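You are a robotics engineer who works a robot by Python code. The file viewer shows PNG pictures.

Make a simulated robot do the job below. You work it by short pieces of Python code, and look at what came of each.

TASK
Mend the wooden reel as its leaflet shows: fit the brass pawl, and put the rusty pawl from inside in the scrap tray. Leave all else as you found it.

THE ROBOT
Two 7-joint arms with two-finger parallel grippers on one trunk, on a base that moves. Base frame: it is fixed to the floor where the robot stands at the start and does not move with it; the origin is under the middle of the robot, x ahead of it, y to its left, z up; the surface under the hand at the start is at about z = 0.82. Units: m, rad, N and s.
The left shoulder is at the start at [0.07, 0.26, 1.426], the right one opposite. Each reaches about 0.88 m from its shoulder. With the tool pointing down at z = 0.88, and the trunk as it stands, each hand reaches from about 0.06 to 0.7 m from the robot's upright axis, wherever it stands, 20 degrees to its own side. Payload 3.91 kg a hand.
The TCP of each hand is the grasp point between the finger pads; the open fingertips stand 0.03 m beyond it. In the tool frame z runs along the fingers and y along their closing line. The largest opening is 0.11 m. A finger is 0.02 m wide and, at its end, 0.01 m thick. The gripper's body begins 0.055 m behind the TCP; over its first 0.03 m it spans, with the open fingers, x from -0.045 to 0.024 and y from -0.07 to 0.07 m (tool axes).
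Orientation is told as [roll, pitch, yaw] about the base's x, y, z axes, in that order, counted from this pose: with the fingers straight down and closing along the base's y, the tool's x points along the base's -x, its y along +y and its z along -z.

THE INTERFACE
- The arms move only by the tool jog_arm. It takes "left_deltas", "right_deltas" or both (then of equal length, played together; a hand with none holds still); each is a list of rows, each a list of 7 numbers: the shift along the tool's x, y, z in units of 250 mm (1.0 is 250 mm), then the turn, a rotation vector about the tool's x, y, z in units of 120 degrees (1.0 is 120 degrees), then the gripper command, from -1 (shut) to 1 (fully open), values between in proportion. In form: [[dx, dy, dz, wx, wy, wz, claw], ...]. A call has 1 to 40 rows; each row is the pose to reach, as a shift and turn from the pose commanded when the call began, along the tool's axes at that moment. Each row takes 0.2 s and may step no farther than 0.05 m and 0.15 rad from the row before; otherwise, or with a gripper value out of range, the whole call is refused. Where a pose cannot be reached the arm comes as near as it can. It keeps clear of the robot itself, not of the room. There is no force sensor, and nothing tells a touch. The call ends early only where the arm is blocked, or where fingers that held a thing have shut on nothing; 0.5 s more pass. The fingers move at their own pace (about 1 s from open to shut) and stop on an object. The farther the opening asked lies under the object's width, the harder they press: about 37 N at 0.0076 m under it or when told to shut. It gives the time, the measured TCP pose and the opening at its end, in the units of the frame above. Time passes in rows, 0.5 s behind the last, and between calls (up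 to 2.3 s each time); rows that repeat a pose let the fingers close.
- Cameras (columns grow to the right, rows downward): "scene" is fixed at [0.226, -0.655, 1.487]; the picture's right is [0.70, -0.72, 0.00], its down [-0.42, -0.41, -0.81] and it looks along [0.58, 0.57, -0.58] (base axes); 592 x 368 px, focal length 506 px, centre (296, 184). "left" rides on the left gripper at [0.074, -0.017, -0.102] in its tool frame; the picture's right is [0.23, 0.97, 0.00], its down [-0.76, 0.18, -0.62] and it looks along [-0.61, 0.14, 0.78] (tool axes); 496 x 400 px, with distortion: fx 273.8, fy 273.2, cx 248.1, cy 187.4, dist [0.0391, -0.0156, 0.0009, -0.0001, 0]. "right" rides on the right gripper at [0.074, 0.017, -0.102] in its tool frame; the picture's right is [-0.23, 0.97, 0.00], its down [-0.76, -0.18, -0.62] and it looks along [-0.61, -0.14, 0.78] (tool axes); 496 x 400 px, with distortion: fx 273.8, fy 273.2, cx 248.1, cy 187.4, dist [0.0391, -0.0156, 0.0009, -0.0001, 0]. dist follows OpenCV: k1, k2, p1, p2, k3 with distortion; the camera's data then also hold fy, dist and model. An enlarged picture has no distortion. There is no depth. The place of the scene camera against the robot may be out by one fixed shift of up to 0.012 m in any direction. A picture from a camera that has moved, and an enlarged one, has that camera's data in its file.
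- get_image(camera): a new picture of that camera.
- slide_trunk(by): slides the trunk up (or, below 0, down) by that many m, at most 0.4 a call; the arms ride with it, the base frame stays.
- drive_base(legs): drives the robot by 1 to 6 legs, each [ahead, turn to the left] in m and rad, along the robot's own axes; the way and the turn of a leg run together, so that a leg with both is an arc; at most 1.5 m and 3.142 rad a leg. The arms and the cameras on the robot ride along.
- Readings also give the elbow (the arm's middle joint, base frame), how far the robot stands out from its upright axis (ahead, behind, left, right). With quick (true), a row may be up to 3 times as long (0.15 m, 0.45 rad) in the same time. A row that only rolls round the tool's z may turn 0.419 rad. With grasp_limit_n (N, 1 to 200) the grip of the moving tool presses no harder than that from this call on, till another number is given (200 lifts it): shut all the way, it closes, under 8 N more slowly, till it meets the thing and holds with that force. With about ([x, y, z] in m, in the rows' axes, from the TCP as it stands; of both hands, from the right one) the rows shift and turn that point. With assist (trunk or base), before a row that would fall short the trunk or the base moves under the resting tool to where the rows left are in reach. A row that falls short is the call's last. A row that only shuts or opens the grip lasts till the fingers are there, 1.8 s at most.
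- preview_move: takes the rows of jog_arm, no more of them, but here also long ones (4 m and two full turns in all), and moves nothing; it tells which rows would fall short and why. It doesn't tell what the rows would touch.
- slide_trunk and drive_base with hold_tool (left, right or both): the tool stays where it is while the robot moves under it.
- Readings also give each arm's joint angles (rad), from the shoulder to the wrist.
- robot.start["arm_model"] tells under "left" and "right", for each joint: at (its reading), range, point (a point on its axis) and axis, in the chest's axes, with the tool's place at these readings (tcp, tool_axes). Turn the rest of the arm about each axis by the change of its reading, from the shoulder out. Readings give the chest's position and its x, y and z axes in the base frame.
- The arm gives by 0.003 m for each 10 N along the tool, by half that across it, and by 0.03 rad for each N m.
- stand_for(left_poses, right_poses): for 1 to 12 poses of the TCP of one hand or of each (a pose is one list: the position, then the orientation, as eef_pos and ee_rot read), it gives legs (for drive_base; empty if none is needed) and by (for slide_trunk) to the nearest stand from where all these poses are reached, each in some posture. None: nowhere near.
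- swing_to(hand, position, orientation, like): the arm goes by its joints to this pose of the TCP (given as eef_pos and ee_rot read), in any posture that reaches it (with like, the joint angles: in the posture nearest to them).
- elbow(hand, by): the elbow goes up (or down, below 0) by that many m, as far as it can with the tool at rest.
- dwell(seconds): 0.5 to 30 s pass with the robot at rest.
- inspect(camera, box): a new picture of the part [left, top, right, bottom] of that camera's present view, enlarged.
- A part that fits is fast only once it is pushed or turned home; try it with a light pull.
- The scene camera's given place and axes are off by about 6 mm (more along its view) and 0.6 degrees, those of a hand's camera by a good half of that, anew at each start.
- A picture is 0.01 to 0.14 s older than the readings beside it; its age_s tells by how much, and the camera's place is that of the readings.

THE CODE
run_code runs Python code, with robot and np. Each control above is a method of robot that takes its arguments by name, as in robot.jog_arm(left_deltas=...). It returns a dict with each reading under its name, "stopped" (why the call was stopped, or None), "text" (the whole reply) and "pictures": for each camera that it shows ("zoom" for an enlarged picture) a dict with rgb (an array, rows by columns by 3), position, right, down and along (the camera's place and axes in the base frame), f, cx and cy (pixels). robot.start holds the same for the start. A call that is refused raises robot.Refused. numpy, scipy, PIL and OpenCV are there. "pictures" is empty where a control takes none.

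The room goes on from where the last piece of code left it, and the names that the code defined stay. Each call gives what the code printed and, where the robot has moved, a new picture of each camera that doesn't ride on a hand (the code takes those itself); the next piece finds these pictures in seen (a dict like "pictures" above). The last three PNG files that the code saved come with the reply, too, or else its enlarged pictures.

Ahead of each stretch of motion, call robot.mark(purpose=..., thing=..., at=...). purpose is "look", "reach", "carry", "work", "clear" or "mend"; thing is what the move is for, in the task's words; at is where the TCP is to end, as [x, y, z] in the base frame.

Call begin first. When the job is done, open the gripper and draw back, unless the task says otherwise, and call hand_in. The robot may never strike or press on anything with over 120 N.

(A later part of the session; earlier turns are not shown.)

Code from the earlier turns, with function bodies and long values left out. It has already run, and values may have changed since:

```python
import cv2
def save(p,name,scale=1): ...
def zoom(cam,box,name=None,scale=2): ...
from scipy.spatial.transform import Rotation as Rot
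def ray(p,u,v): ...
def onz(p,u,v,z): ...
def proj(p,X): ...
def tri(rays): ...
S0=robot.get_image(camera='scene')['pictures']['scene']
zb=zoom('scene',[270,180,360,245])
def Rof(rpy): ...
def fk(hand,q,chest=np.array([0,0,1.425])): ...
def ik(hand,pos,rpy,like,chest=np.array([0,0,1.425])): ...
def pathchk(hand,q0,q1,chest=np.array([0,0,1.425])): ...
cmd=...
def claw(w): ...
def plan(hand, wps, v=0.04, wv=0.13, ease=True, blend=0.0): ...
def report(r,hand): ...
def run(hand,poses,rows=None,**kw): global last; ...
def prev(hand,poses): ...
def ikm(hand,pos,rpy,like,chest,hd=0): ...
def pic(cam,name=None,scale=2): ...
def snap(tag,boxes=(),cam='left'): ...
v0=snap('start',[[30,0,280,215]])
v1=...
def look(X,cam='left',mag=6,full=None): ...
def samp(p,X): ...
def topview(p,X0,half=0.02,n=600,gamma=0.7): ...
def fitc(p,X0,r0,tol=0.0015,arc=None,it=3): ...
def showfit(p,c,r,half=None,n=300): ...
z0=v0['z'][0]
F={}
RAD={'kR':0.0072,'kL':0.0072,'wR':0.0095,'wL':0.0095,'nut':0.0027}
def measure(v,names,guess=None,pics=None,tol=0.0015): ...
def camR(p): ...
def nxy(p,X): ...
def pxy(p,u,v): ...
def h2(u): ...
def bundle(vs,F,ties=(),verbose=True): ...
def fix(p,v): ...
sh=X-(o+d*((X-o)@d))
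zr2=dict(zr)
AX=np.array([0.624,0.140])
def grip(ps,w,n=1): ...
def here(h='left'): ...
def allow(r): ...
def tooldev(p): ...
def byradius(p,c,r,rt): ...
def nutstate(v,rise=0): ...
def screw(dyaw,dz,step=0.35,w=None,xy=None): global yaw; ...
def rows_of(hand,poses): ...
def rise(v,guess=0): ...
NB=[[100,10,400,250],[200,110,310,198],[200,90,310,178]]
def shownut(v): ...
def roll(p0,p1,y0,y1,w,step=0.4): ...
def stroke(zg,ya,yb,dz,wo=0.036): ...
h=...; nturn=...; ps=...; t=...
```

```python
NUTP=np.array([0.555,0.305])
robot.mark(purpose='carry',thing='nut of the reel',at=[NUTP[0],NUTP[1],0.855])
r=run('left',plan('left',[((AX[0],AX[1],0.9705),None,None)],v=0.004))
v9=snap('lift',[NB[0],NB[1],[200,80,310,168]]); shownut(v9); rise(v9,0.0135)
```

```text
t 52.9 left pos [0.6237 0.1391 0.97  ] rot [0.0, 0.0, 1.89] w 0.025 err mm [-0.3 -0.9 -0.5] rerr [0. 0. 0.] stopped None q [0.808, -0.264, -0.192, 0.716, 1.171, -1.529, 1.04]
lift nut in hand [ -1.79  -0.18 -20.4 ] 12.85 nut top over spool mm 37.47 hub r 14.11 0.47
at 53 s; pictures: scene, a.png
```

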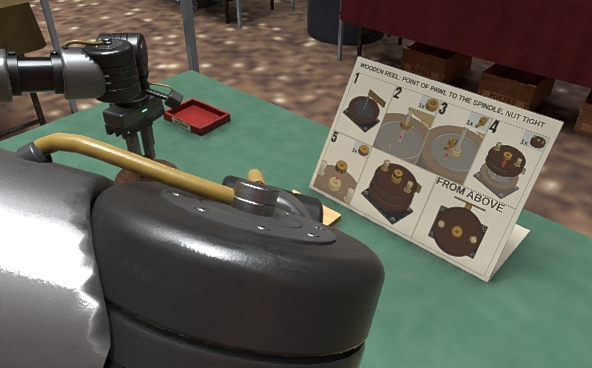

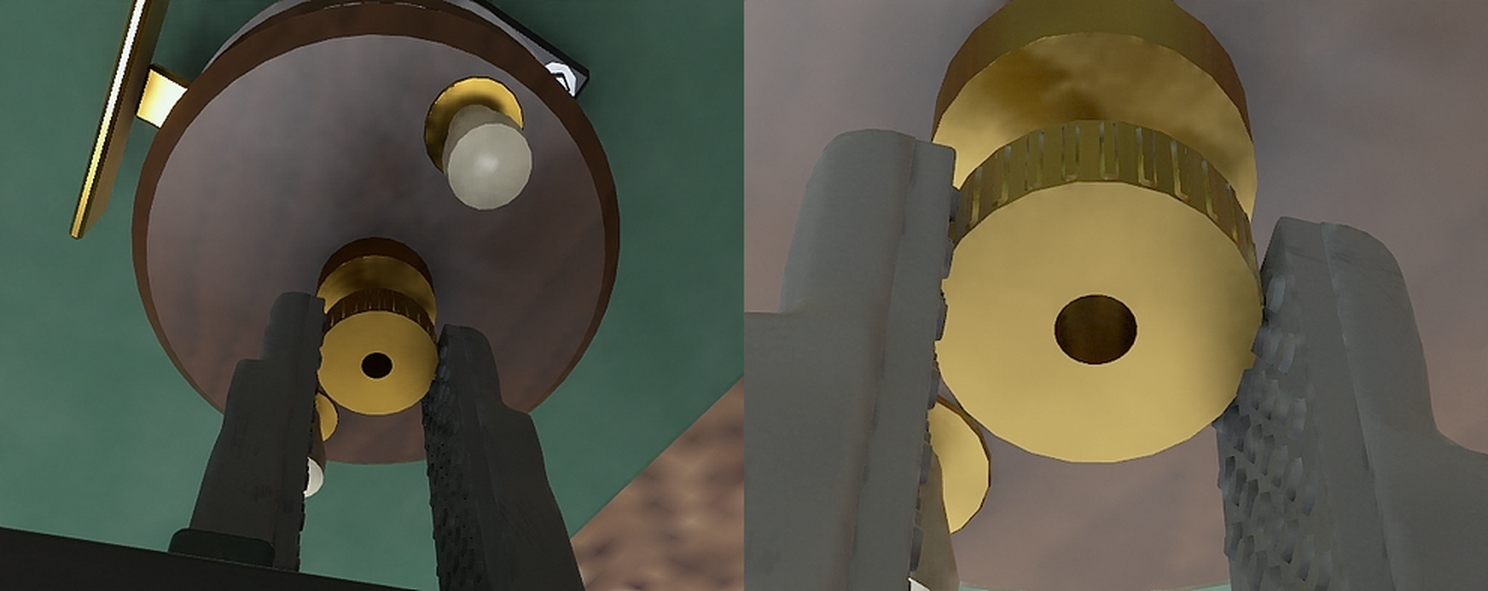

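```python
def gam(p,g=0.55): return (255*(p['rgb']/255.)**g).astype(np.uint8)
def crop(p,u,v,h=40,s=6,g=0.55):
    im=cv2.getRectSubPix(gam(p,g),(2*h+1,2*h+1),(float(u),float(v))); im=cv2.resize(im,None,fx=s,fy=s,interpolation=cv2.INTER_CUBIC)
    for k in range(-h,h+1,10):
        x=int((k+h+0.5)*s); cv2.line(im,(x,0),(x,8),(255,0,255));cv2.putText(im,str(u+k),(x-12,20),0,0.38,(255,0,255)); cv2.line(im,(0,x),(8,x),(255,0,255));cv2.putText(im,str(v+k),(10,x+4),0,0.38,(255,0,255))
        for k2 in range(-h,h+1,10): cv2.circle(im,(x,int((k2+h+0.5)*s)),1,(255,0,255),-1)
    return im
f0=fix(z0,v0); f1=fix(v1['top'],v1)
b=tri([ray(f0,402,118),ray(fix(v1['full'],v1),221,10)]); print(b)
save(np.hstack([topview(f0,[0.588,0.197,0.82],0.018,600),topview(f1,[0.588,0.197,0.82],0.018,600)]),'a.png')
save(gam(v1['top']),'b.png',2)
```

```text
(array([0.5869, 0.1934, 0.8282]), [np.float64(0.0007692844133447937), np.float64(0.0007692844133447493)])
at 53 s; pictures: a.png, b.png
```

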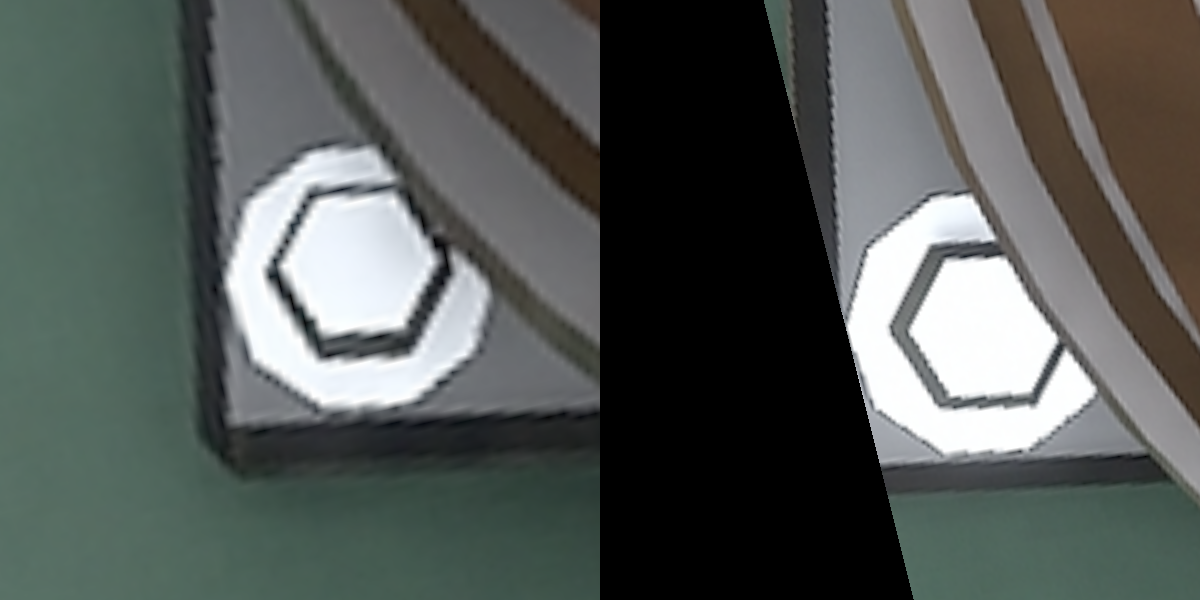

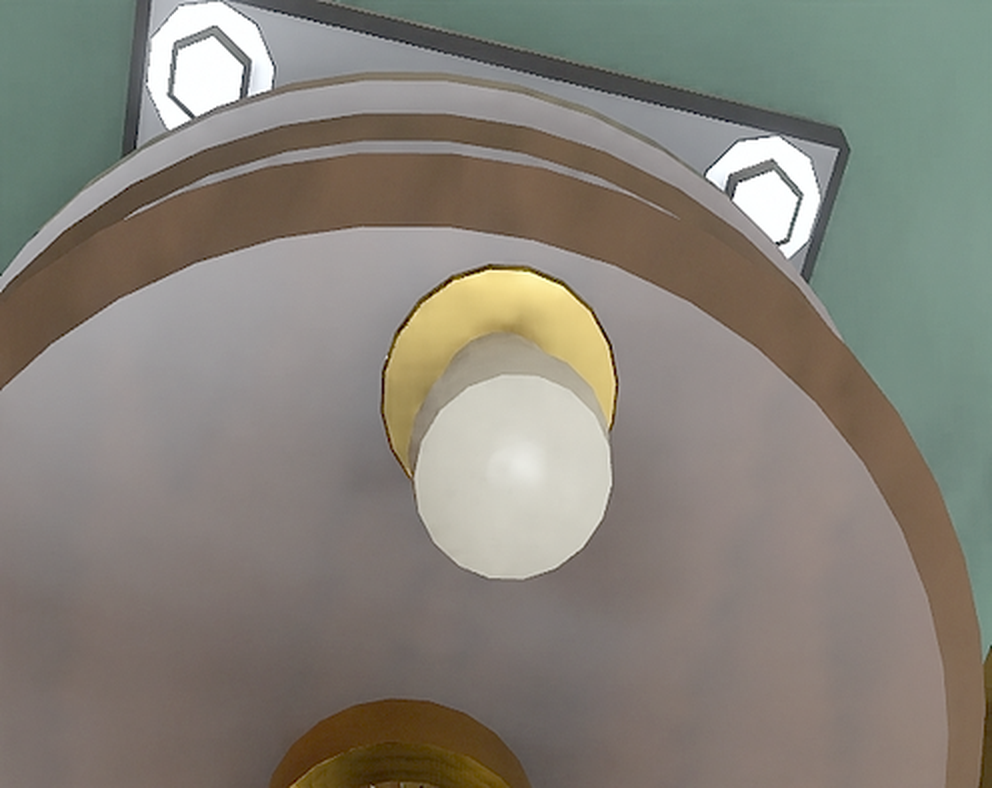

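```python
NUTP=np.array([0.56,0.29])
ps=plan('left',[((0.622,0.142,0.988),1.75,None),((0.575,0.255,0.975),1.35,None),((NUTP[0],NUTP[1],0.92),1.1,None),((NUTP[0],NUTP[1],0.866),0.95,None)],v=0.035,blend=0.6)
ps+=[(np.r_[NUTP,z],ps[-1][1],0.0) for z in (0.859,0.8545)]
t=prev('left',ps)
if 'every row' in t:
    robot.mark(purpose='carry',thing='nut of the reel',at=ps[-1][0].tolist())
    r=run('left',ps); yaw=0.95
    v10=snap('nutdown',NB[:2]); shownut(v10)
    print(fitc(tooldev(v10['z'][1]),[-0.0018,0,-0.0204],0.00323), fk('left',r['left_joint angles'],np.array([0,0,1.4255]))[0])
```

```text
every row is in reach
t 55.5 left pos [0.5601 0.2903 0.8554] rot [0.001, -0.001, 0.951] w 0.025 err mm [0.1 0.3 0.9] rerr [0.001 0.    0.001] stopped None q [0.489, -0.063, 0.051, 0.99, 0.726, -1.447, 0.215]
(array([-0.0018, -0.0002, -0.0204]), np.float64(0.003210462424245192), np.float64(1.0)) [0.5595 0.2896 0.8548]
at 56 s; pictures: scene, a.png
```

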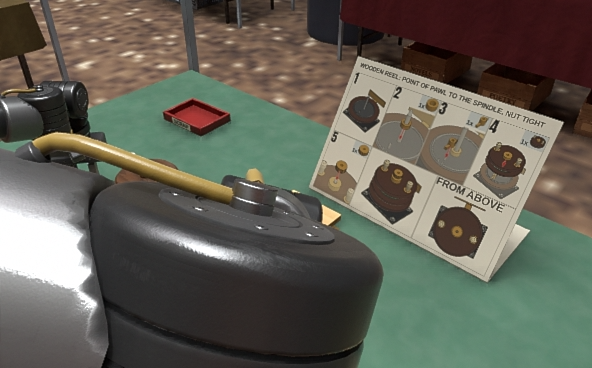

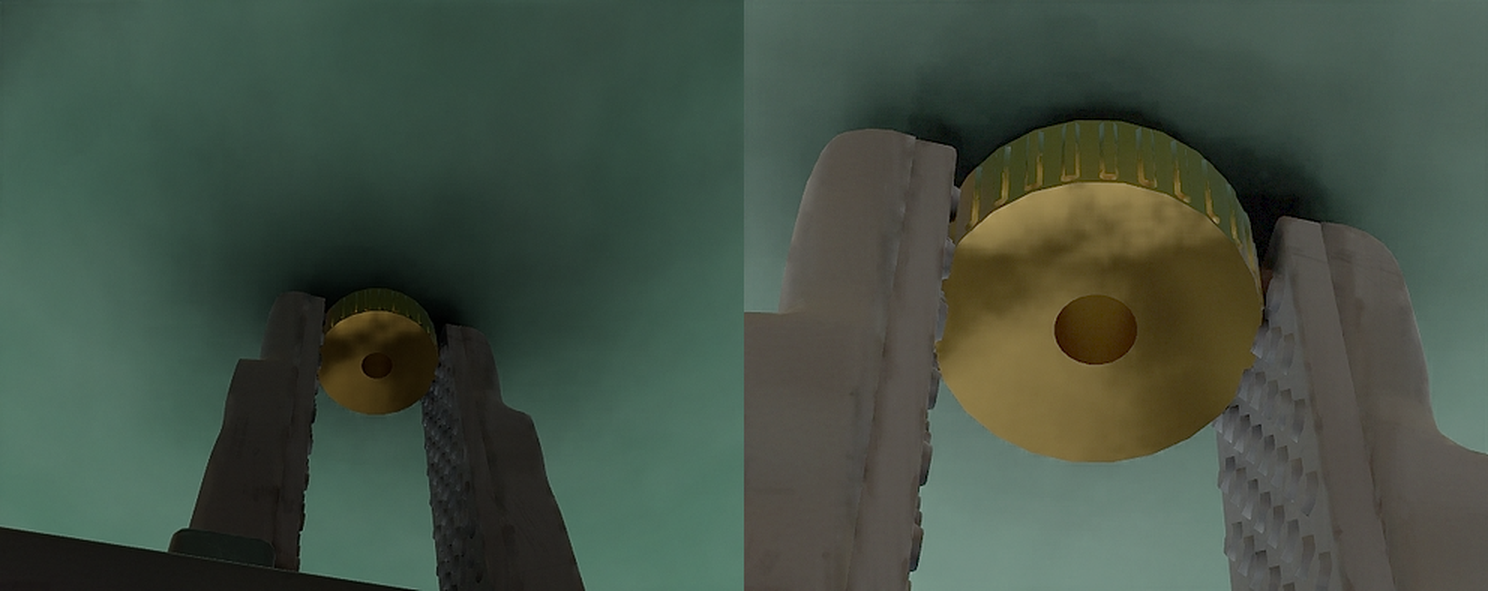

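```python
robot.mark(purpose='clear',thing='nut of the reel',at=cmd['left']['p'].tolist())
r=run('left',[(here()[0],here()[1],0.042)])
v11=snap('nutrel',NB[:2]); p=tooldev(v11['z'][1]); print(fitc(p,[-0.0018,0,-0.0204],0.00323),fitc(p,[-0.0018,0,-0.0204],0.0129))
save(gam(v11['z'][1]),'b.png')
ps=plan('left',[((NUTP[0],NUTP[1],0.92),0.8,None),((0.575,0.25,0.985),0.5,None),((AX[0],AX[1],0.983),0.05,None)],v=0.04,blend=0.5)
t=prev('left',ps)
if 'every row' in t:
    robot.mark(purpose='reach',thing='spool of the reel',at=[AX[0],AX[1],0.942])
    r=run('left',ps); yaw=0.05
    v12=snap('overhub',[NB[0],[200,80,310,168]]); shownut(v12)
```

```text
t 56.3 left pos [0.5593 0.2887 0.8518] rot [0.001, -0.002, 0.951] w 0.0415 err mm [-0.7 -1.3 -2.7] rerr [ 0.002 -0.     0.001] stopped None q [0.487, -0.065, 0.052, 0.988, 0.724, -1.442, 0.215]
(array([-0.0007,  0.0003, -0.0204]), np.float64(0.003260060432663501), np.float64(1.0)) (array([-0.0007,  0.0003, -0.0204]), np.float64(0.013029888777344558), np.float64(0.9833333333333333))
every row is in reach
t 59.0 left pos [0.624  0.1393 0.9832] rot [0.003, 0.002, 0.052] w 0.0415 err mm [ 0.  -0.7  0.2] rerr [0.003 0.002 0.002] stopped None q [0.656, -0.129, -0.225, 1.087, 0.19, -1.758, 0.122]
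at 59 s; pictures: scene, b.png, a.png
```

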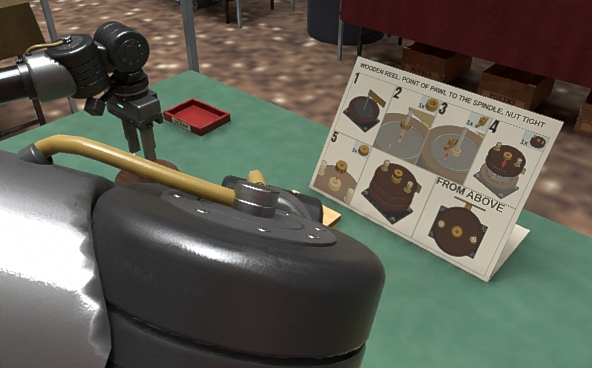

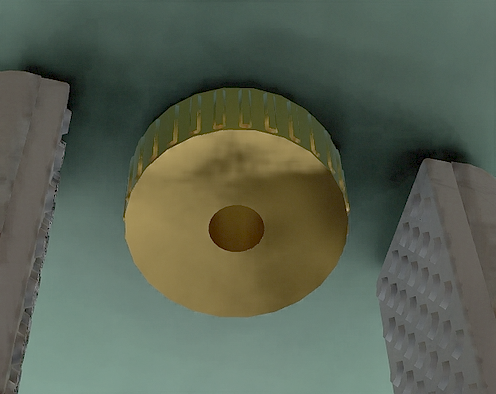

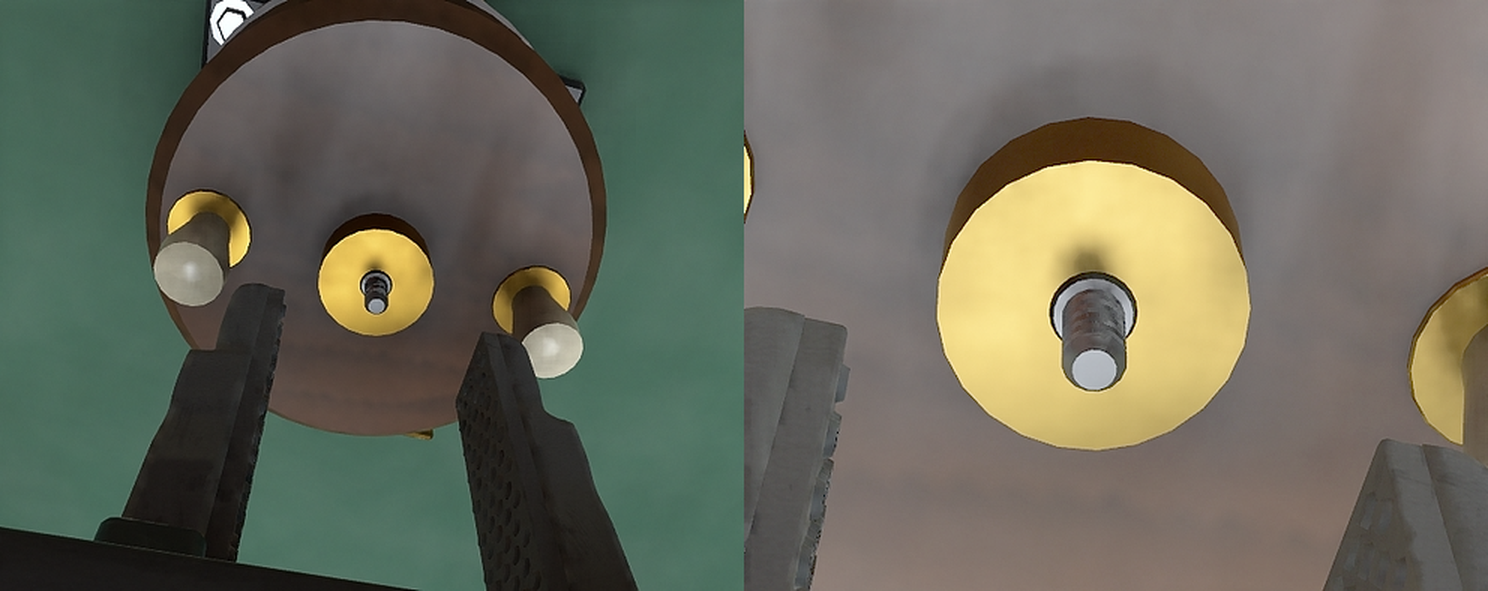

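```python
def onx(p,u,v,x):
    o,d=ray(p,u,v); return o+d*(x-o[0])/d[0]
pf=tooldev(v1['fing'][0])
for uv in [(575,180),(365,152),(215,447),(77,454),(0,585)]: print(onx(pf,h2(uv[0]),h2(uv[1]),-0.0097)*1000+[0,29.55,0])
F['hub']=np.r_[F['nut'][:2],0.922];RAD['hub']=0.015;F['stud']=np.r_[F['nut'][:2],0.932];RAD['stud']=0.002
pf=fix(v12['z'][1],v12)
print('hub',fitc(pf,F['hub'],0.015),'bore',fitc(pf,F['hub'],0.0043,tol=0.0012),'stud',fitc(pf,onz(pf,(1095-744)/1.5,369/1.5,0.932),0.002,tol=0.0005))
print('foot',fitc(pf,np.r_[F['nut'][:2],0.9105],0.015,arc=(125,235)))
pf0=fix(v12['z'][0],v12)
a=fitc(pf0,onz(pf0,188/1.5,273/1.5,0.9373),0.008);b=fitc(pf0,onz(pf0,552/1.5,350/1.5,0.9373),0.008); print(a,b,(a[0]+b[0])/2,np.linalg.norm(a[0]-b[0]))
for z in (1.0,1.02,1.04): prev('left',plan('left',[((AX[0],AX[1],z),None,None)],v=0.02))
```

```text
[ -9.7     -0.8371 -29.8361]
[ -9.7     -9.6979 -28.3748]
[ -9.7    -10.2742  -3.1419]
[ -9.7    -14.6992  -0.9196]
[ -9.7    -14.9587   7.93  ]
hub (array([0.6235, 0.1397, 0.922 ]), np.float64(0.01486348443077155), np.float64(1.0)) bore (array([0.6235, 0.1397, 0.922 ]), np.float64(0.004202917701713706), np.float64(0.8333333333333334)) stud (array([0.6243, 0.1399, 0.932 ]), np.float64(0.0020807625731302866), np.float64(0.8416666666666667))
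foot (array([0.6237, 0.1398, 0.9105]), np.float64(0.014851909255043674), np.float64(1.0))
(array([0.6258, 0.0949, 0.9373]), np.float64(0.007959831688164347), np.float64(0.8666666666666667)) (array([0.6215, 0.1844, 0.9373]), np.float64(0.007997589644618865), np.float64(0.725)) [0.6237 0.1397 0.9373] 0.08965928147087095
every row is in reach
every row is in reach
every row is in reach
at 59 s; pictures: scene
```

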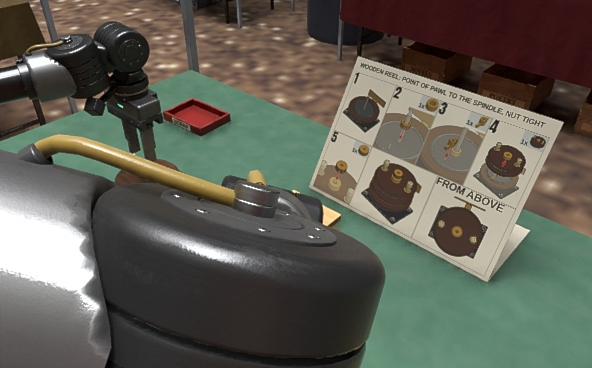

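```python
ps=grip(plan('left',[((AX[0],AX[1],0.942),None,0.038)],v=0.014),0.0)
r=run('left',ps)
v13=snap('hubgrip',[NB[0],NB[1]]); shownut(v13)
def hubstate(v):
    p=tooldev(v['z'][1]); p0=tooldev(v['z'][0])
    for nm,pp,z,r0 in [('hub',p,-0.020,0.01486),('spool',p0,-0.0315,0.0577)]:
        c,r,q=fitc(pp,[0,0,z],r0,tol=0.002); print(nm,(c*1000).round(2),round(r*1000,2),round(q,2))
hubstate(v13); save(v13['full'],'b.png',1.5)
```

```text
t 60.9 left pos [0.6235 0.1388 0.9411] rot [0.002, 0.0, 0.049] w 0.0293 err mm [-0.5 -1.2 -0.9] rerr [ 0.002  0.    -0.001] stopped None q [0.649, -0.141, -0.199, 0.963, 0.176, -1.627, 0.113]
hub [ -0.64  -0.26 -20.  ] 14.83 0.92
spool [ -0.45  -0.15 -31.5 ] 57.61 0.68
at 61 s; pictures: scene, a.png, b.png
```

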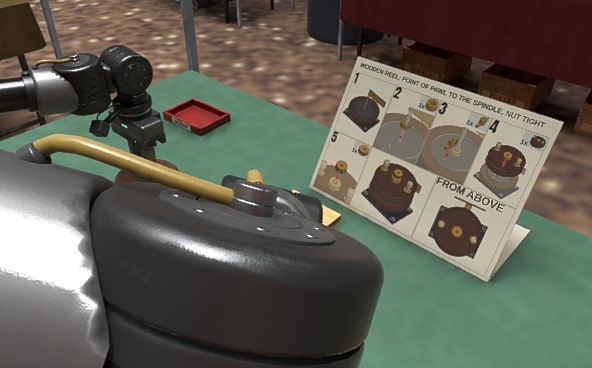

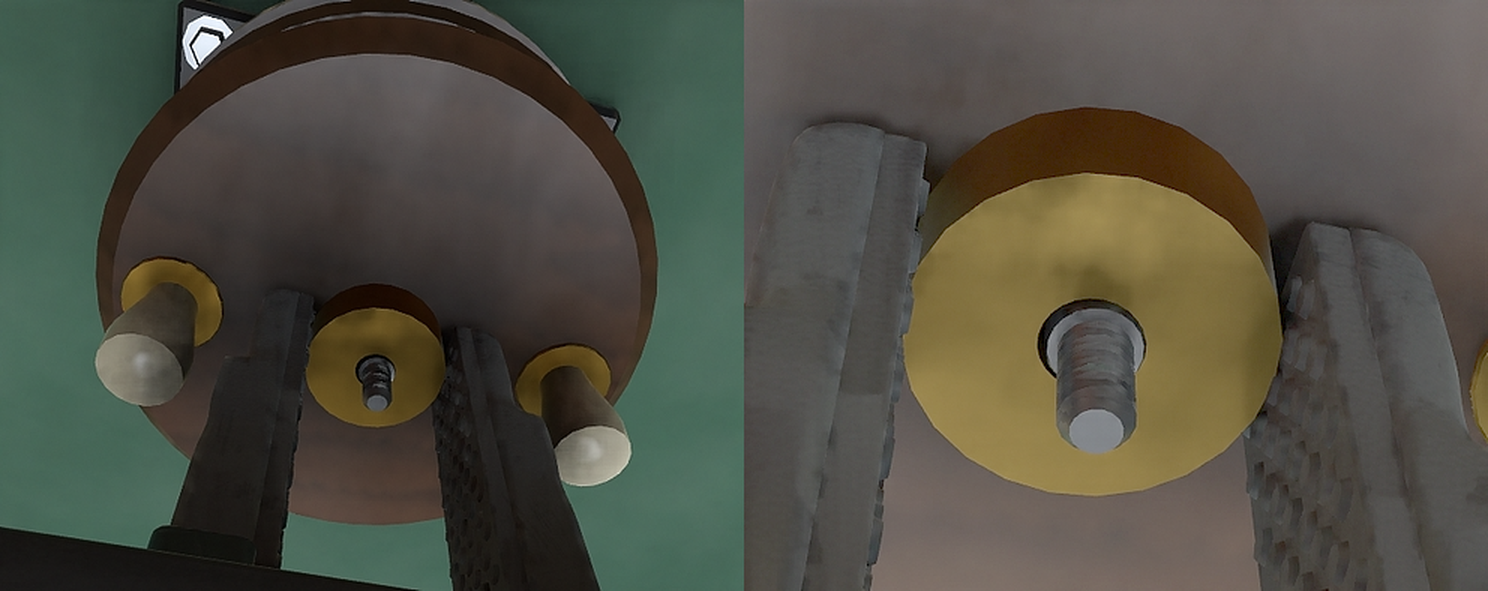

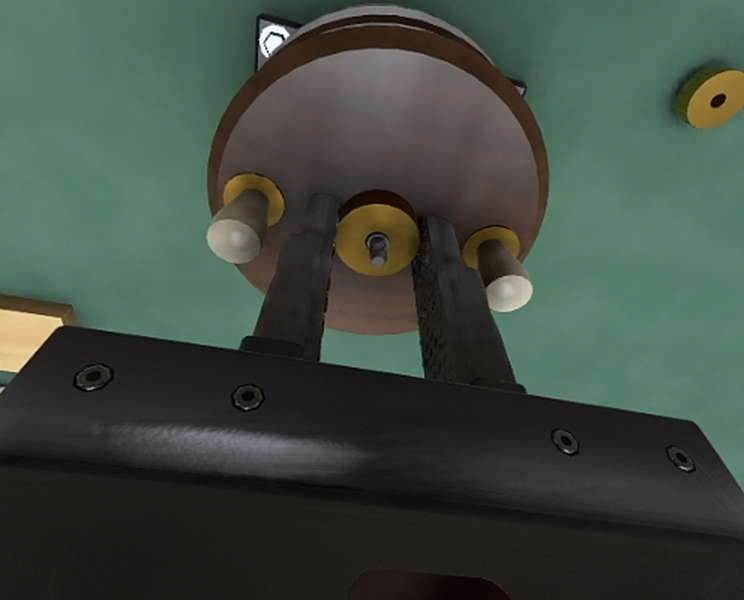

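```python
v13['ref']=[look(np.r_[NUTP,0.834],full=v13['full']),look([0.592,0.08,0.83],full=v13['full']),look([0.80,-0.04,0.83],full=v13['full'])]
ps=plan('left',[((AX[0],AX[1],1.03),None,None)],v=0.012)
robot.mark(purpose='carry',thing='spool of the reel',at=[AX[0],AX[1],1.03])
r=run('left',ps)
v14=snap('spoolup',[NB[0],NB[1]]); hubstate(v14); save(v14['full'],'a.png',1.5)
v14['ref']=[look(np.r_[NUTP,0.834],full=v14['full']),look([0.592,0.08,0.83],full=v14['full']),look([0.80,-0.04,0.83],full=v14['full']),look([0.657,-0.118,0.83],full=v14['full']),look([0.833,-0.104,0.835],full=v14['full'])]
zs14=zoom('scene',[85,120,185,182],'b.png')
save(np.hstack([gam(p,0.7) for p in v14['ref'][1:]]),'c.png')
```

```text
t 63.4 left pos [0.623  0.1394 1.0303] rot [0.003, 0.0, 0.049] w 0.0292 err mm [-1.  -0.6  0.3] rerr [ 0.003  0.    -0.001] stopped None q [0.67, -0.131, -0.18, 1.213, 0.028, -1.894, 0.243]
hub [ -0.63  -0.26 -20.  ] 14.82 0.92
spool [ -0.5   -0.12 -31.5 ] 57.6 0.62
at 63 s; pictures: scene, a.png, b.png, c.png
```

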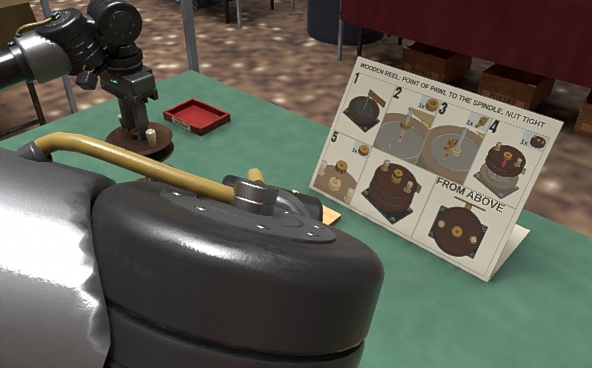

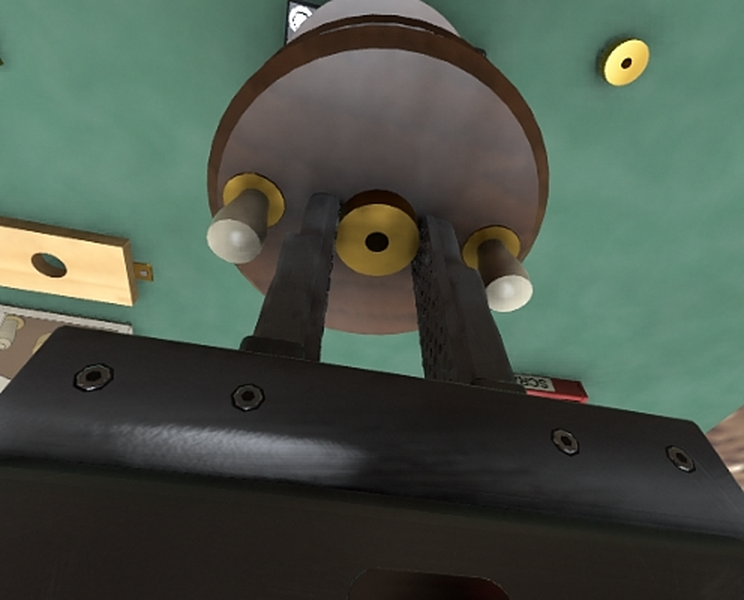

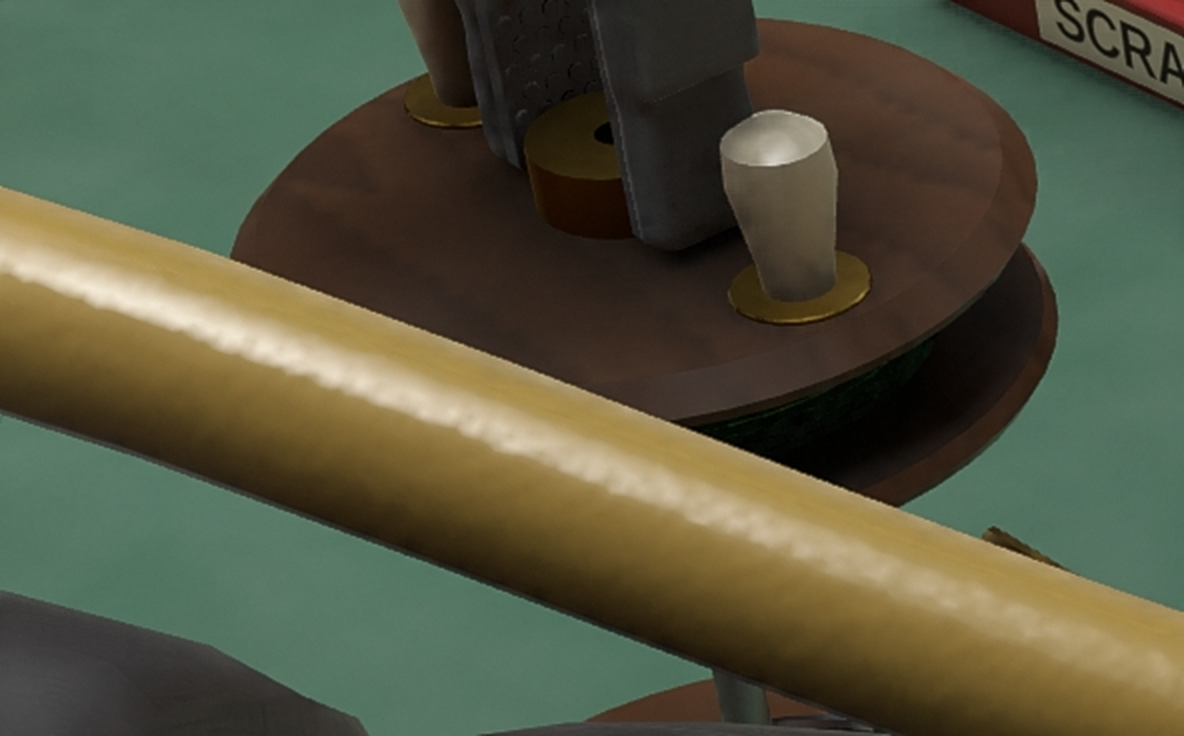

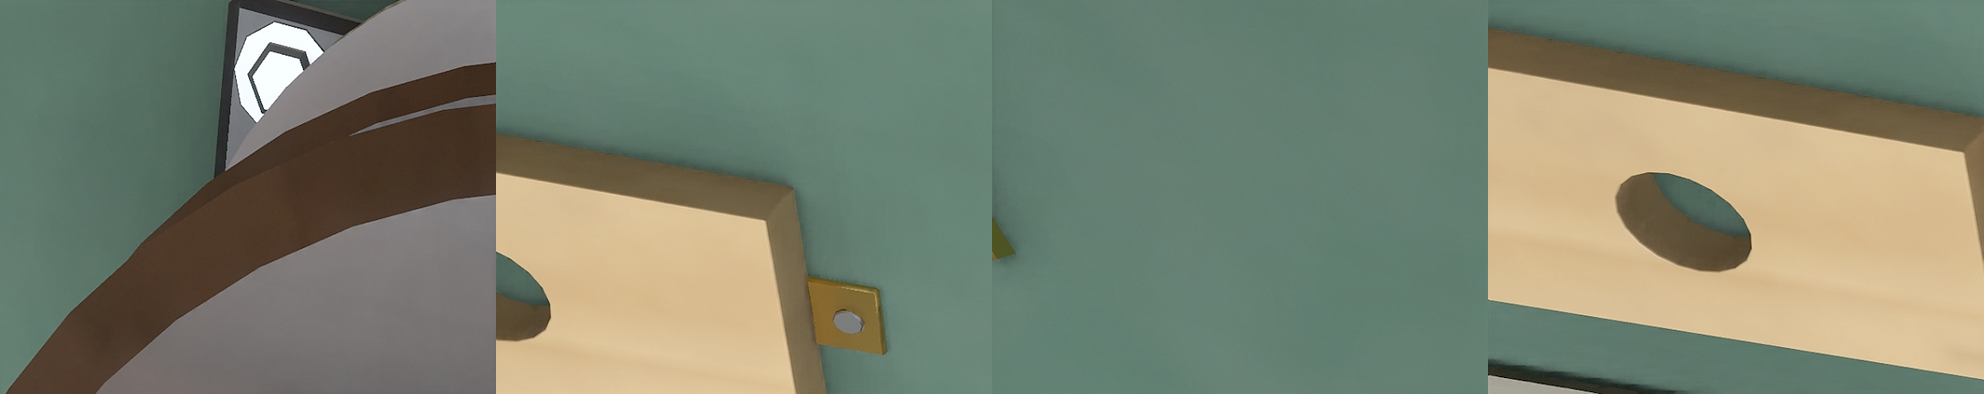

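```python
pb=fix(v14['ref'][2],v14); ph=fix(v14['ref'][4],v14)
b0=onz(pb,793-496,187,.82); o,d=ray(pb,766-496,220); s=((b0-o)[:2]@d[:2])/(d[:2]@d[:2]); print('block corner',b0,o+d*s); zb_=(o+d*s)[2]
REST,rr_,q_=fitc(ph,onz(ph,1683-1488,221,zb_),0.014,tol=0.003); print(REST,rr_,q_)
print('nut',fitc(fix(v14['ref'][0],v14),np.r_[NUTP,0.834],0.0129,tol=0.003),fitc(fix(v13['ref'][0],v13),np.r_[NUTP,0.834],0.0129,tol=0.003))
S0c=dict(S0);S0c['position']=S0['position']+sh
print('rest by scene',onz(zb,245,167.5,zb_-sh[2])+sh)
l0,l1=onz(S0c,309,187,.82),onz(S0c,488,281,.82); print('leaflet foot',l0,l1,'back',onz(S0c,529,231,.82))
o,d=ray(S0c,359,57); n=(l1-l0)/np.linalg.norm(l1-l0); print('top corner',o+d*((l0-o)@n)/(d@n))
# flange heights from the first scene enlargement
o,d=ray(zr2,h2(415),h2(117)); dd=-d[:2]/np.linalg.norm(d[:2])
for z in np.arange(0.91,0.845,-0.005): print(round(z,3),(proj(zr2,np.r_[F['nut'][:2]+dd*0.0625,z])*2).round(0),end='; ')
print()
for a,th in [(0.2,-0.335),(0.195,-0.32)]:
    base=np.array([a*np.sin(th)/th,a*(1-np.cos(th))/th,0]); Rz=Rot.from_euler('z',th).as_matrix(); print(base,base+Rz@cmd['left']['p'])
    ch=base+[0,0,1.4255]
    for nm,p,o in [('pin',(0.595,0.138,0.89),(0,0,0.05)),('overpin',(0.595,0.138,0.935),(0,0,0.05)),('tray',(0.91,0.385,0.857),(0,-0.5,0.3)),('pawl',(0.657,-0.118,0.853),(0,0,-2.76)),('rest',(0.833,-0.104,0.895),(0,0,-0.28))]:
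        q,e,m=ikm('left',p,o,np.array([0.3,-0.1,-0.2,1.3,0,-1.6,0.2+o[2]*0.7]),ch,th); print('  ',nm,q.round(2),round(e,3),round(m,2))
```

```text
block corner [ 0.798  -0.0365  0.82  ] [ 0.7981 -0.0364  0.8331]
[ 0.8361 -0.0995  0.8331] 0.013897824127167469 0.7666666666666667
nut (array([0.5578, 0.2884, 0.834 ]), np.float64(0.013005540334749838), np.float64(1.0)) (array([0.5574, 0.2872, 0.834 ]), np.float64(0.012928106768302385), np.float64(0.7916666666666666))
rest by scene [ 0.836  -0.1016  0.8331]
leaflet foot [ 0.9115 -0.0397  0.82  ] [ 0.9269 -0.4632  0.82  ] back [ 1.1102 -0.4572  0.82  ]
top corner [ 1.0677 -0.034   1.0784]
0.91 [466. 362.]; 0.905 [469. 380.]; 0.9 [473. 398.]; 0.895 [477. 416.]; 0.89 [481. 433.]; 0.885 [484. 451.]; 0.88 [488. 469.]; 0.875 [492. 486.]; 0.87 [495. 503.]; 0.865 [499. 521.]; 0.86 [503. 538.]; 0.855 [506. 555.]; 0.85 [510. 572.]; 0.845 [513. 589.]; 
[ 0.1963 -0.0332  0.    ] [ 0.8316 -0.1061  1.03  ]
   pin [-0.23  0.1  -0.08  1.99  0.4  -1.77  0.09] 0.01 0.23
   overpin [-0.21  0.09 -0.02  2.13  0.24 -1.92  0.2 ] 0.032 0.09
   tray [ 0.32  0.59  0.05  0.88 -0.42 -0.76  0.87] 0.0 0.84
   pawl [ 0.31 -0.09 -0.31  1.24 -0.85 -1.56 -1.25] 0.005 0.31
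   rest [ 0.79 -0.04 -0.28  0.58 -0.7  -1.3   0.96] 0.003 0.36
[ 0.1917 -0.0309  0.    ] [ 0.8281 -0.0943  1.03  ]
   pin [-0.2   0.1  -0.09  1.97  0.38 -1.78  0.11] 0.01 0.23
   overpin [-0.19  0.08 -0.03  2.11  0.21 -1.92  0.21] 0.032 0.08
   tray [ 0.36  0.56  0.06  0.84 -0.39 -0.76  0.8 ] 0.0 0.81
   pawl [ 0.35 -0.09 -0.34  1.19 -0.89 -1.53 -1.2 ] 0.005 0.31
   rest [ 0.81 -0.07 -0.27  0.54 -0.57 -1.3   0.83] 0.005 0.33
at 63 s; pictures: none, as the robot has not moved
```

```python
robot.mark(purpose='carry',thing='spool of the reel',at=[0.836,-0.100,0.902])
r=robot.drive_base(legs=[[0.2,-0.33]]); last=r; print(r['text'])
def resync(r):
    for h_ in ('left','right'):
        cmd[h_]['p']=np.r_[r[h_+'_eef_pos'][:2],cmd[h_]['p'][2]]; cmd[h_]['R']=Rof([0,0,r[h_+'_ee_rot'][2]])
resync(r)
v15=snap('overrest',[NB[0],NB[1]]); hubstate(v15); save(v15['full'],'a.png',2)
zs15=zoom('scene',[105,160,205,222],'b.png')
```

```text
time: 65.7
left_eef_pos: [0.8281, -0.0962, 1.0292]
left_ee_rot: [0.003, 0.0, -0.277]
left_width: 0.0292
left_joint angles: [0.672, -0.133, -0.178, 1.21, 0.028, -1.892, 0.243]
left_elbow: [0.5682, 0.0598, 1.1518]
right_eef_pos: [0.4657, -0.5462, 0.9512]
right_ee_rot: [0.0, 0.001, -0.322]
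right_width: 0.1099
right_joint angles: [1.225, 0.97, -1.854, 1.761, -1.04, -0.291, 2.311]
right_elbow: [0.2949, -0.6502, 1.3397]
trunk travel left (down, up): [-0.936, 0.004]
robot x, y, heading: [0.1931, -0.0288, -0.322]
stands out: [0.669, 0.284, 0.324, 0.632]
chest position: [0.1942, -0.0305, 1.4256]
chest axes: [[0.9482, -0.3177, 0.0001], [0.3177, 0.9482, 0.0], [-0.0001, 0.0, 1.0]]
hub [ -0.63  -0.25 -20.  ] 14.82 0.89
spool [ -0.44  -0.12 -31.5 ] 57.62 0.64
at 66 s; pictures: scene, a.png, b.png
```

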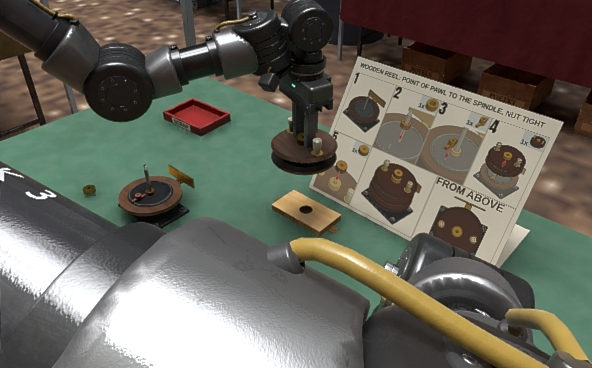

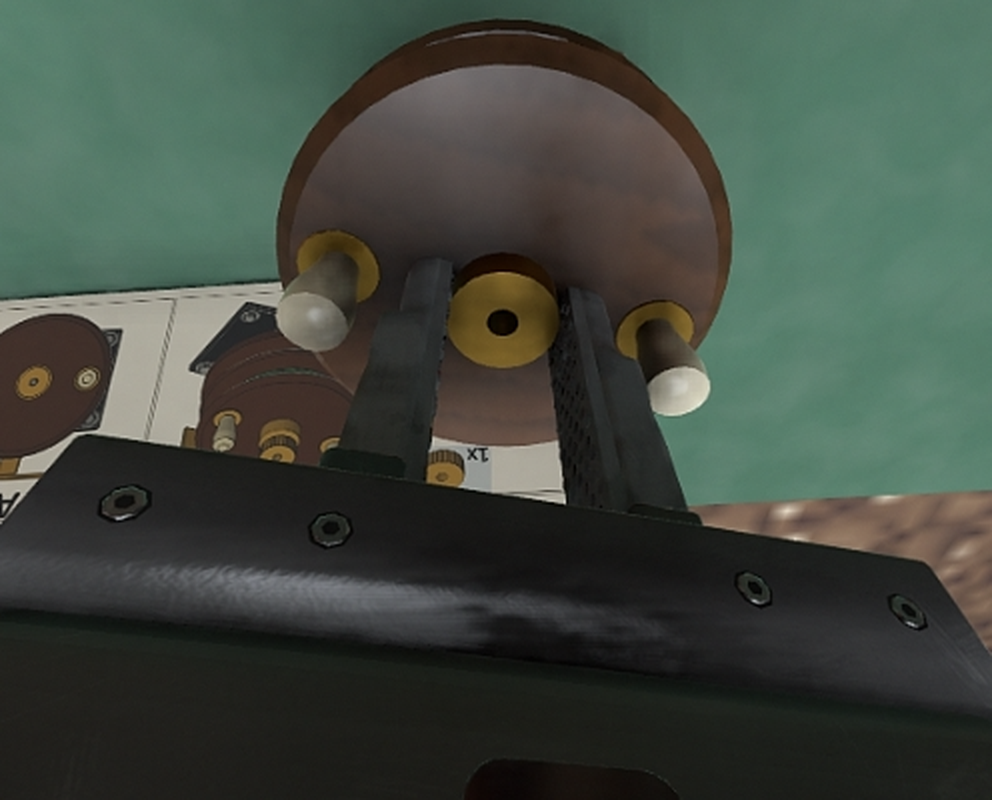

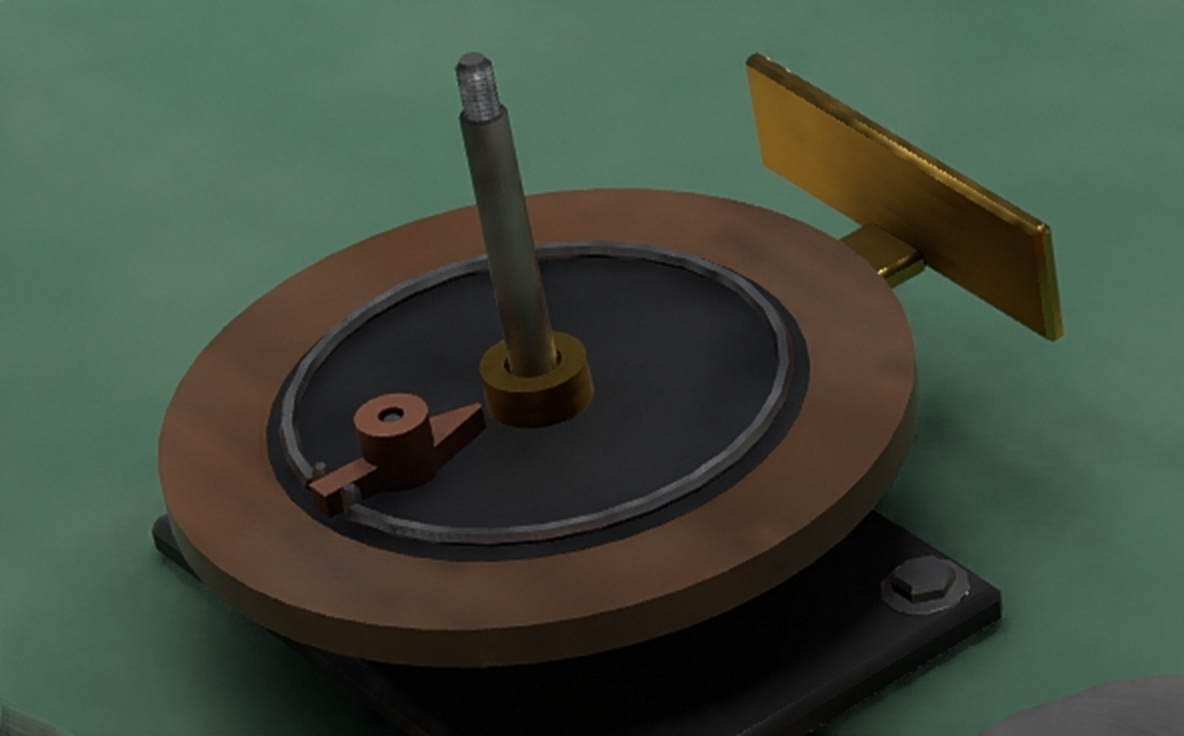

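```python
cmd['left']['p']=np.array([0.8293,-0.096,1.03]); yaw=-0.2733; cmd['left']['R']=Rof([0,0,yaw])
zs15b=zoom('scene',[120,162,165,208])
RP=np.array([0.8365,-0.1002])
ps=plan('left',[((RP[0],RP[1],0.922),None,None)],v=0.03); t=prev('left',ps+[(np.r_[RP,0.898],ps[-1][1],0)])
def overlay(p,circles,s=2,g=0.7):
    im=cv2.resize(gam(p,g),None,fx=s,fy=s,interpolation=cv2.INTER_CUBIC)
    for c,r_,col in circles:
        a=np.linspace(0,2*np.pi,48,endpoint=False); uv=(proj(p,np.array(c)+np.c_[np.cos(a),np.sin(a),0*a]*r_)+0.5)*s-0.5
        for u,v_ in uv: cv2.circle(im,(int(round(u)),int(round(v_))),1,col,-1)
    return im
def scn(p,s=None): q=dict(p); q['position']=p['position']+(sh if s is None else s); return q
if 'every row' in t:
    r=run('left',ps)
    zs=zoom('scene',[260,160,360,235]); zs16=zs
    s2=REST-onz(zb,245,167.5,REST[2]-sh[2]); s2[2]=sh[2]
    save(overlay(scn(zs,s2),[(REST,0.014,(255,0,255)),(np.r_[REST[:2],0.922-0.0315],0.0577,(0,255,255)),(np.r_[REST[:2],0.922-0.02],0.015,(0,255,255))]),'a.png')
    v16=snap('rest2',[NB[0],NB[1]]); save(overlay(fix(v16['full'],v16),[(b0,0.001,(255,0,255)),(REST,0.014,(255,0,255))]),'b.png')
```

```text
every row is in reach
t 67.0 left pos [ 0.8375 -0.1005  0.9226] rot [0.001, 0.0, -0.275] w 0.0292 err mm [ 1.  -0.3  0.6] rerr [ 0.001 -0.    -0.002] stopped None q [0.684, -0.14, -0.168, 0.834, 0.026, -1.532, 0.239]
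at 67 s; pictures: scene, a.png, b.png
```

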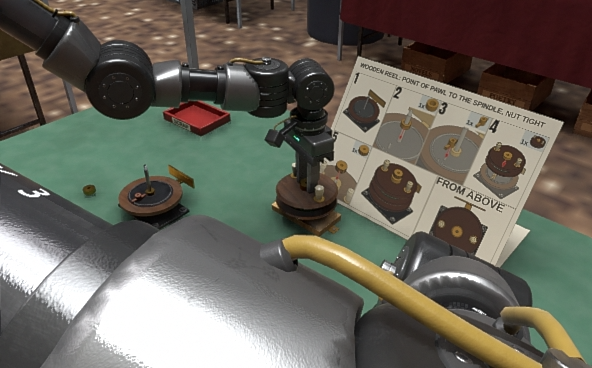

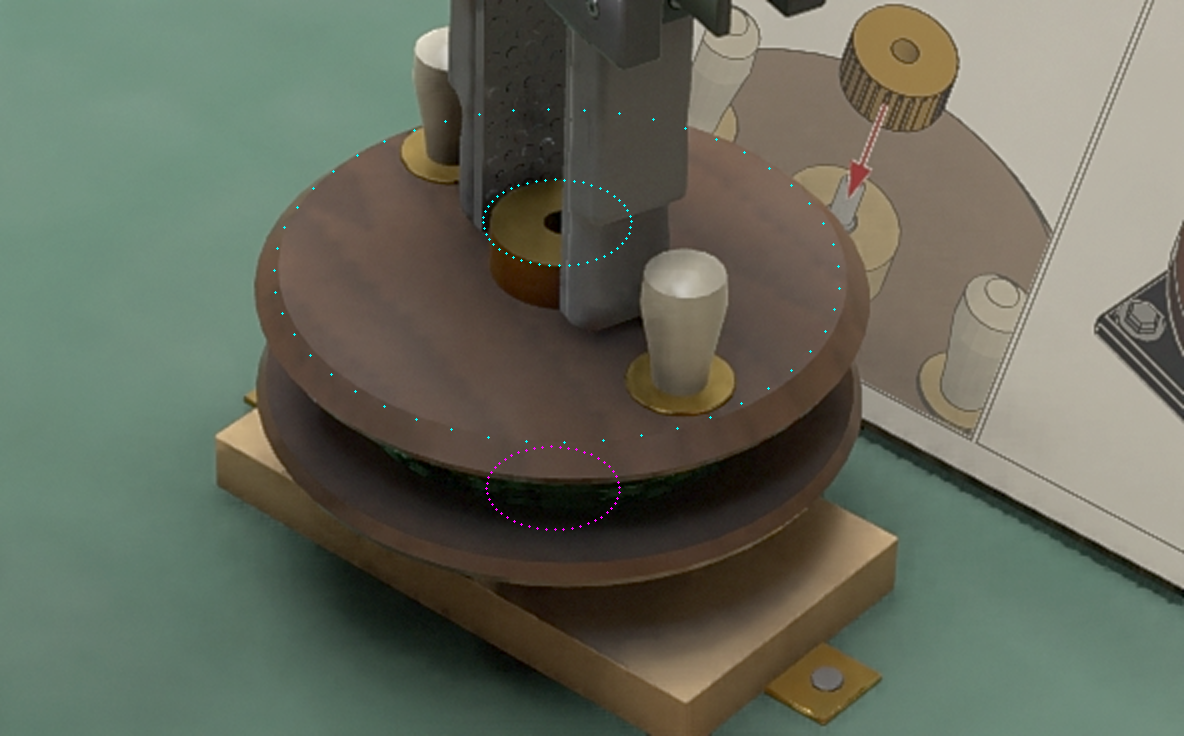

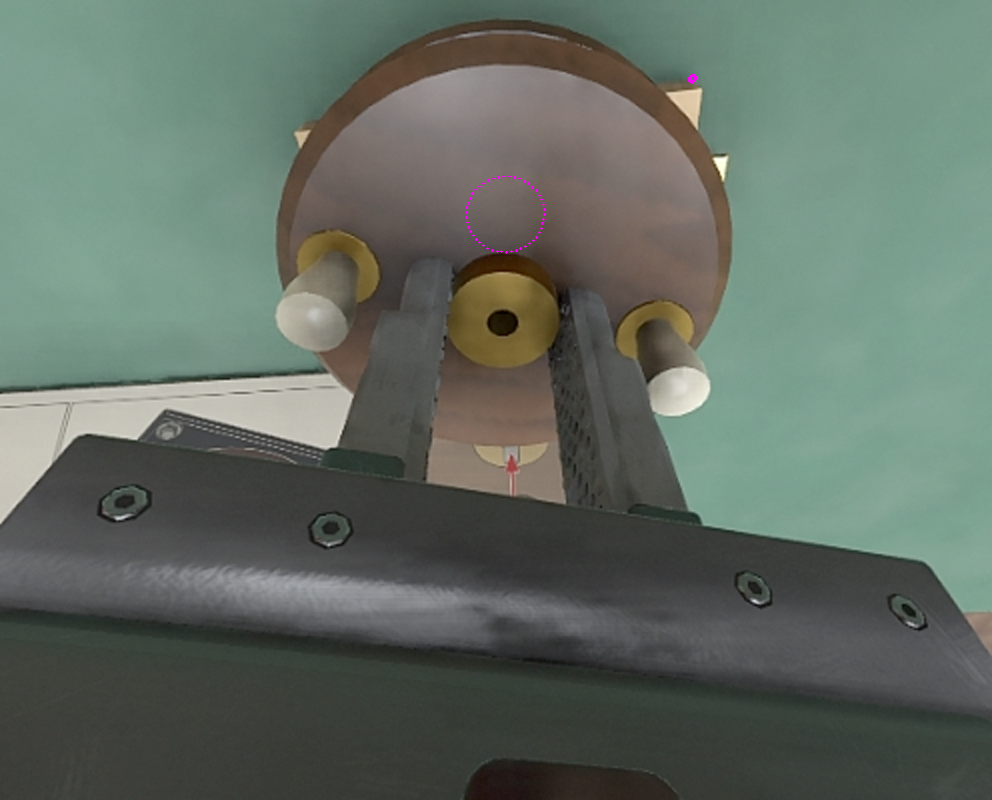

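```python
RP=np.array([0.8363,-0.0988])
ps=[(np.r_[RP,z],cmd['left']['R'],0.0) for z in (0.918,0.913,0.909,0.906,0.903,0.9012)]
r=run('left',ps)
def zfk(r):
    return fk('left',r['left_joint angles'],np.zeros(3))[0][2]+r['chest position'][2]
print(zfk(r))
v17=snap('restdown',[NB[0],NB[1]]); hubstate(v17)
zs17=zoom('scene',[260,170,360,245],'a.png')
```

```text
t 68.7 left pos [ 0.8368 -0.0993  0.9009] rot [0.003, 0.002, -0.275] w 0.0292 err mm [ 0.5 -0.5 -0.3] rerr [ 0.003  0.001 -0.002] stopped None q [0.698, -0.14, -0.162, 0.742, 0.023, -1.45, 0.237]
0.9012842160508593
hub [ -0.61  -0.24 -20.  ] 14.81 0.87
spool [ -0.48  -0.12 -31.5 ] 57.57 0.61
at 69 s; pictures: scene, a.png
```

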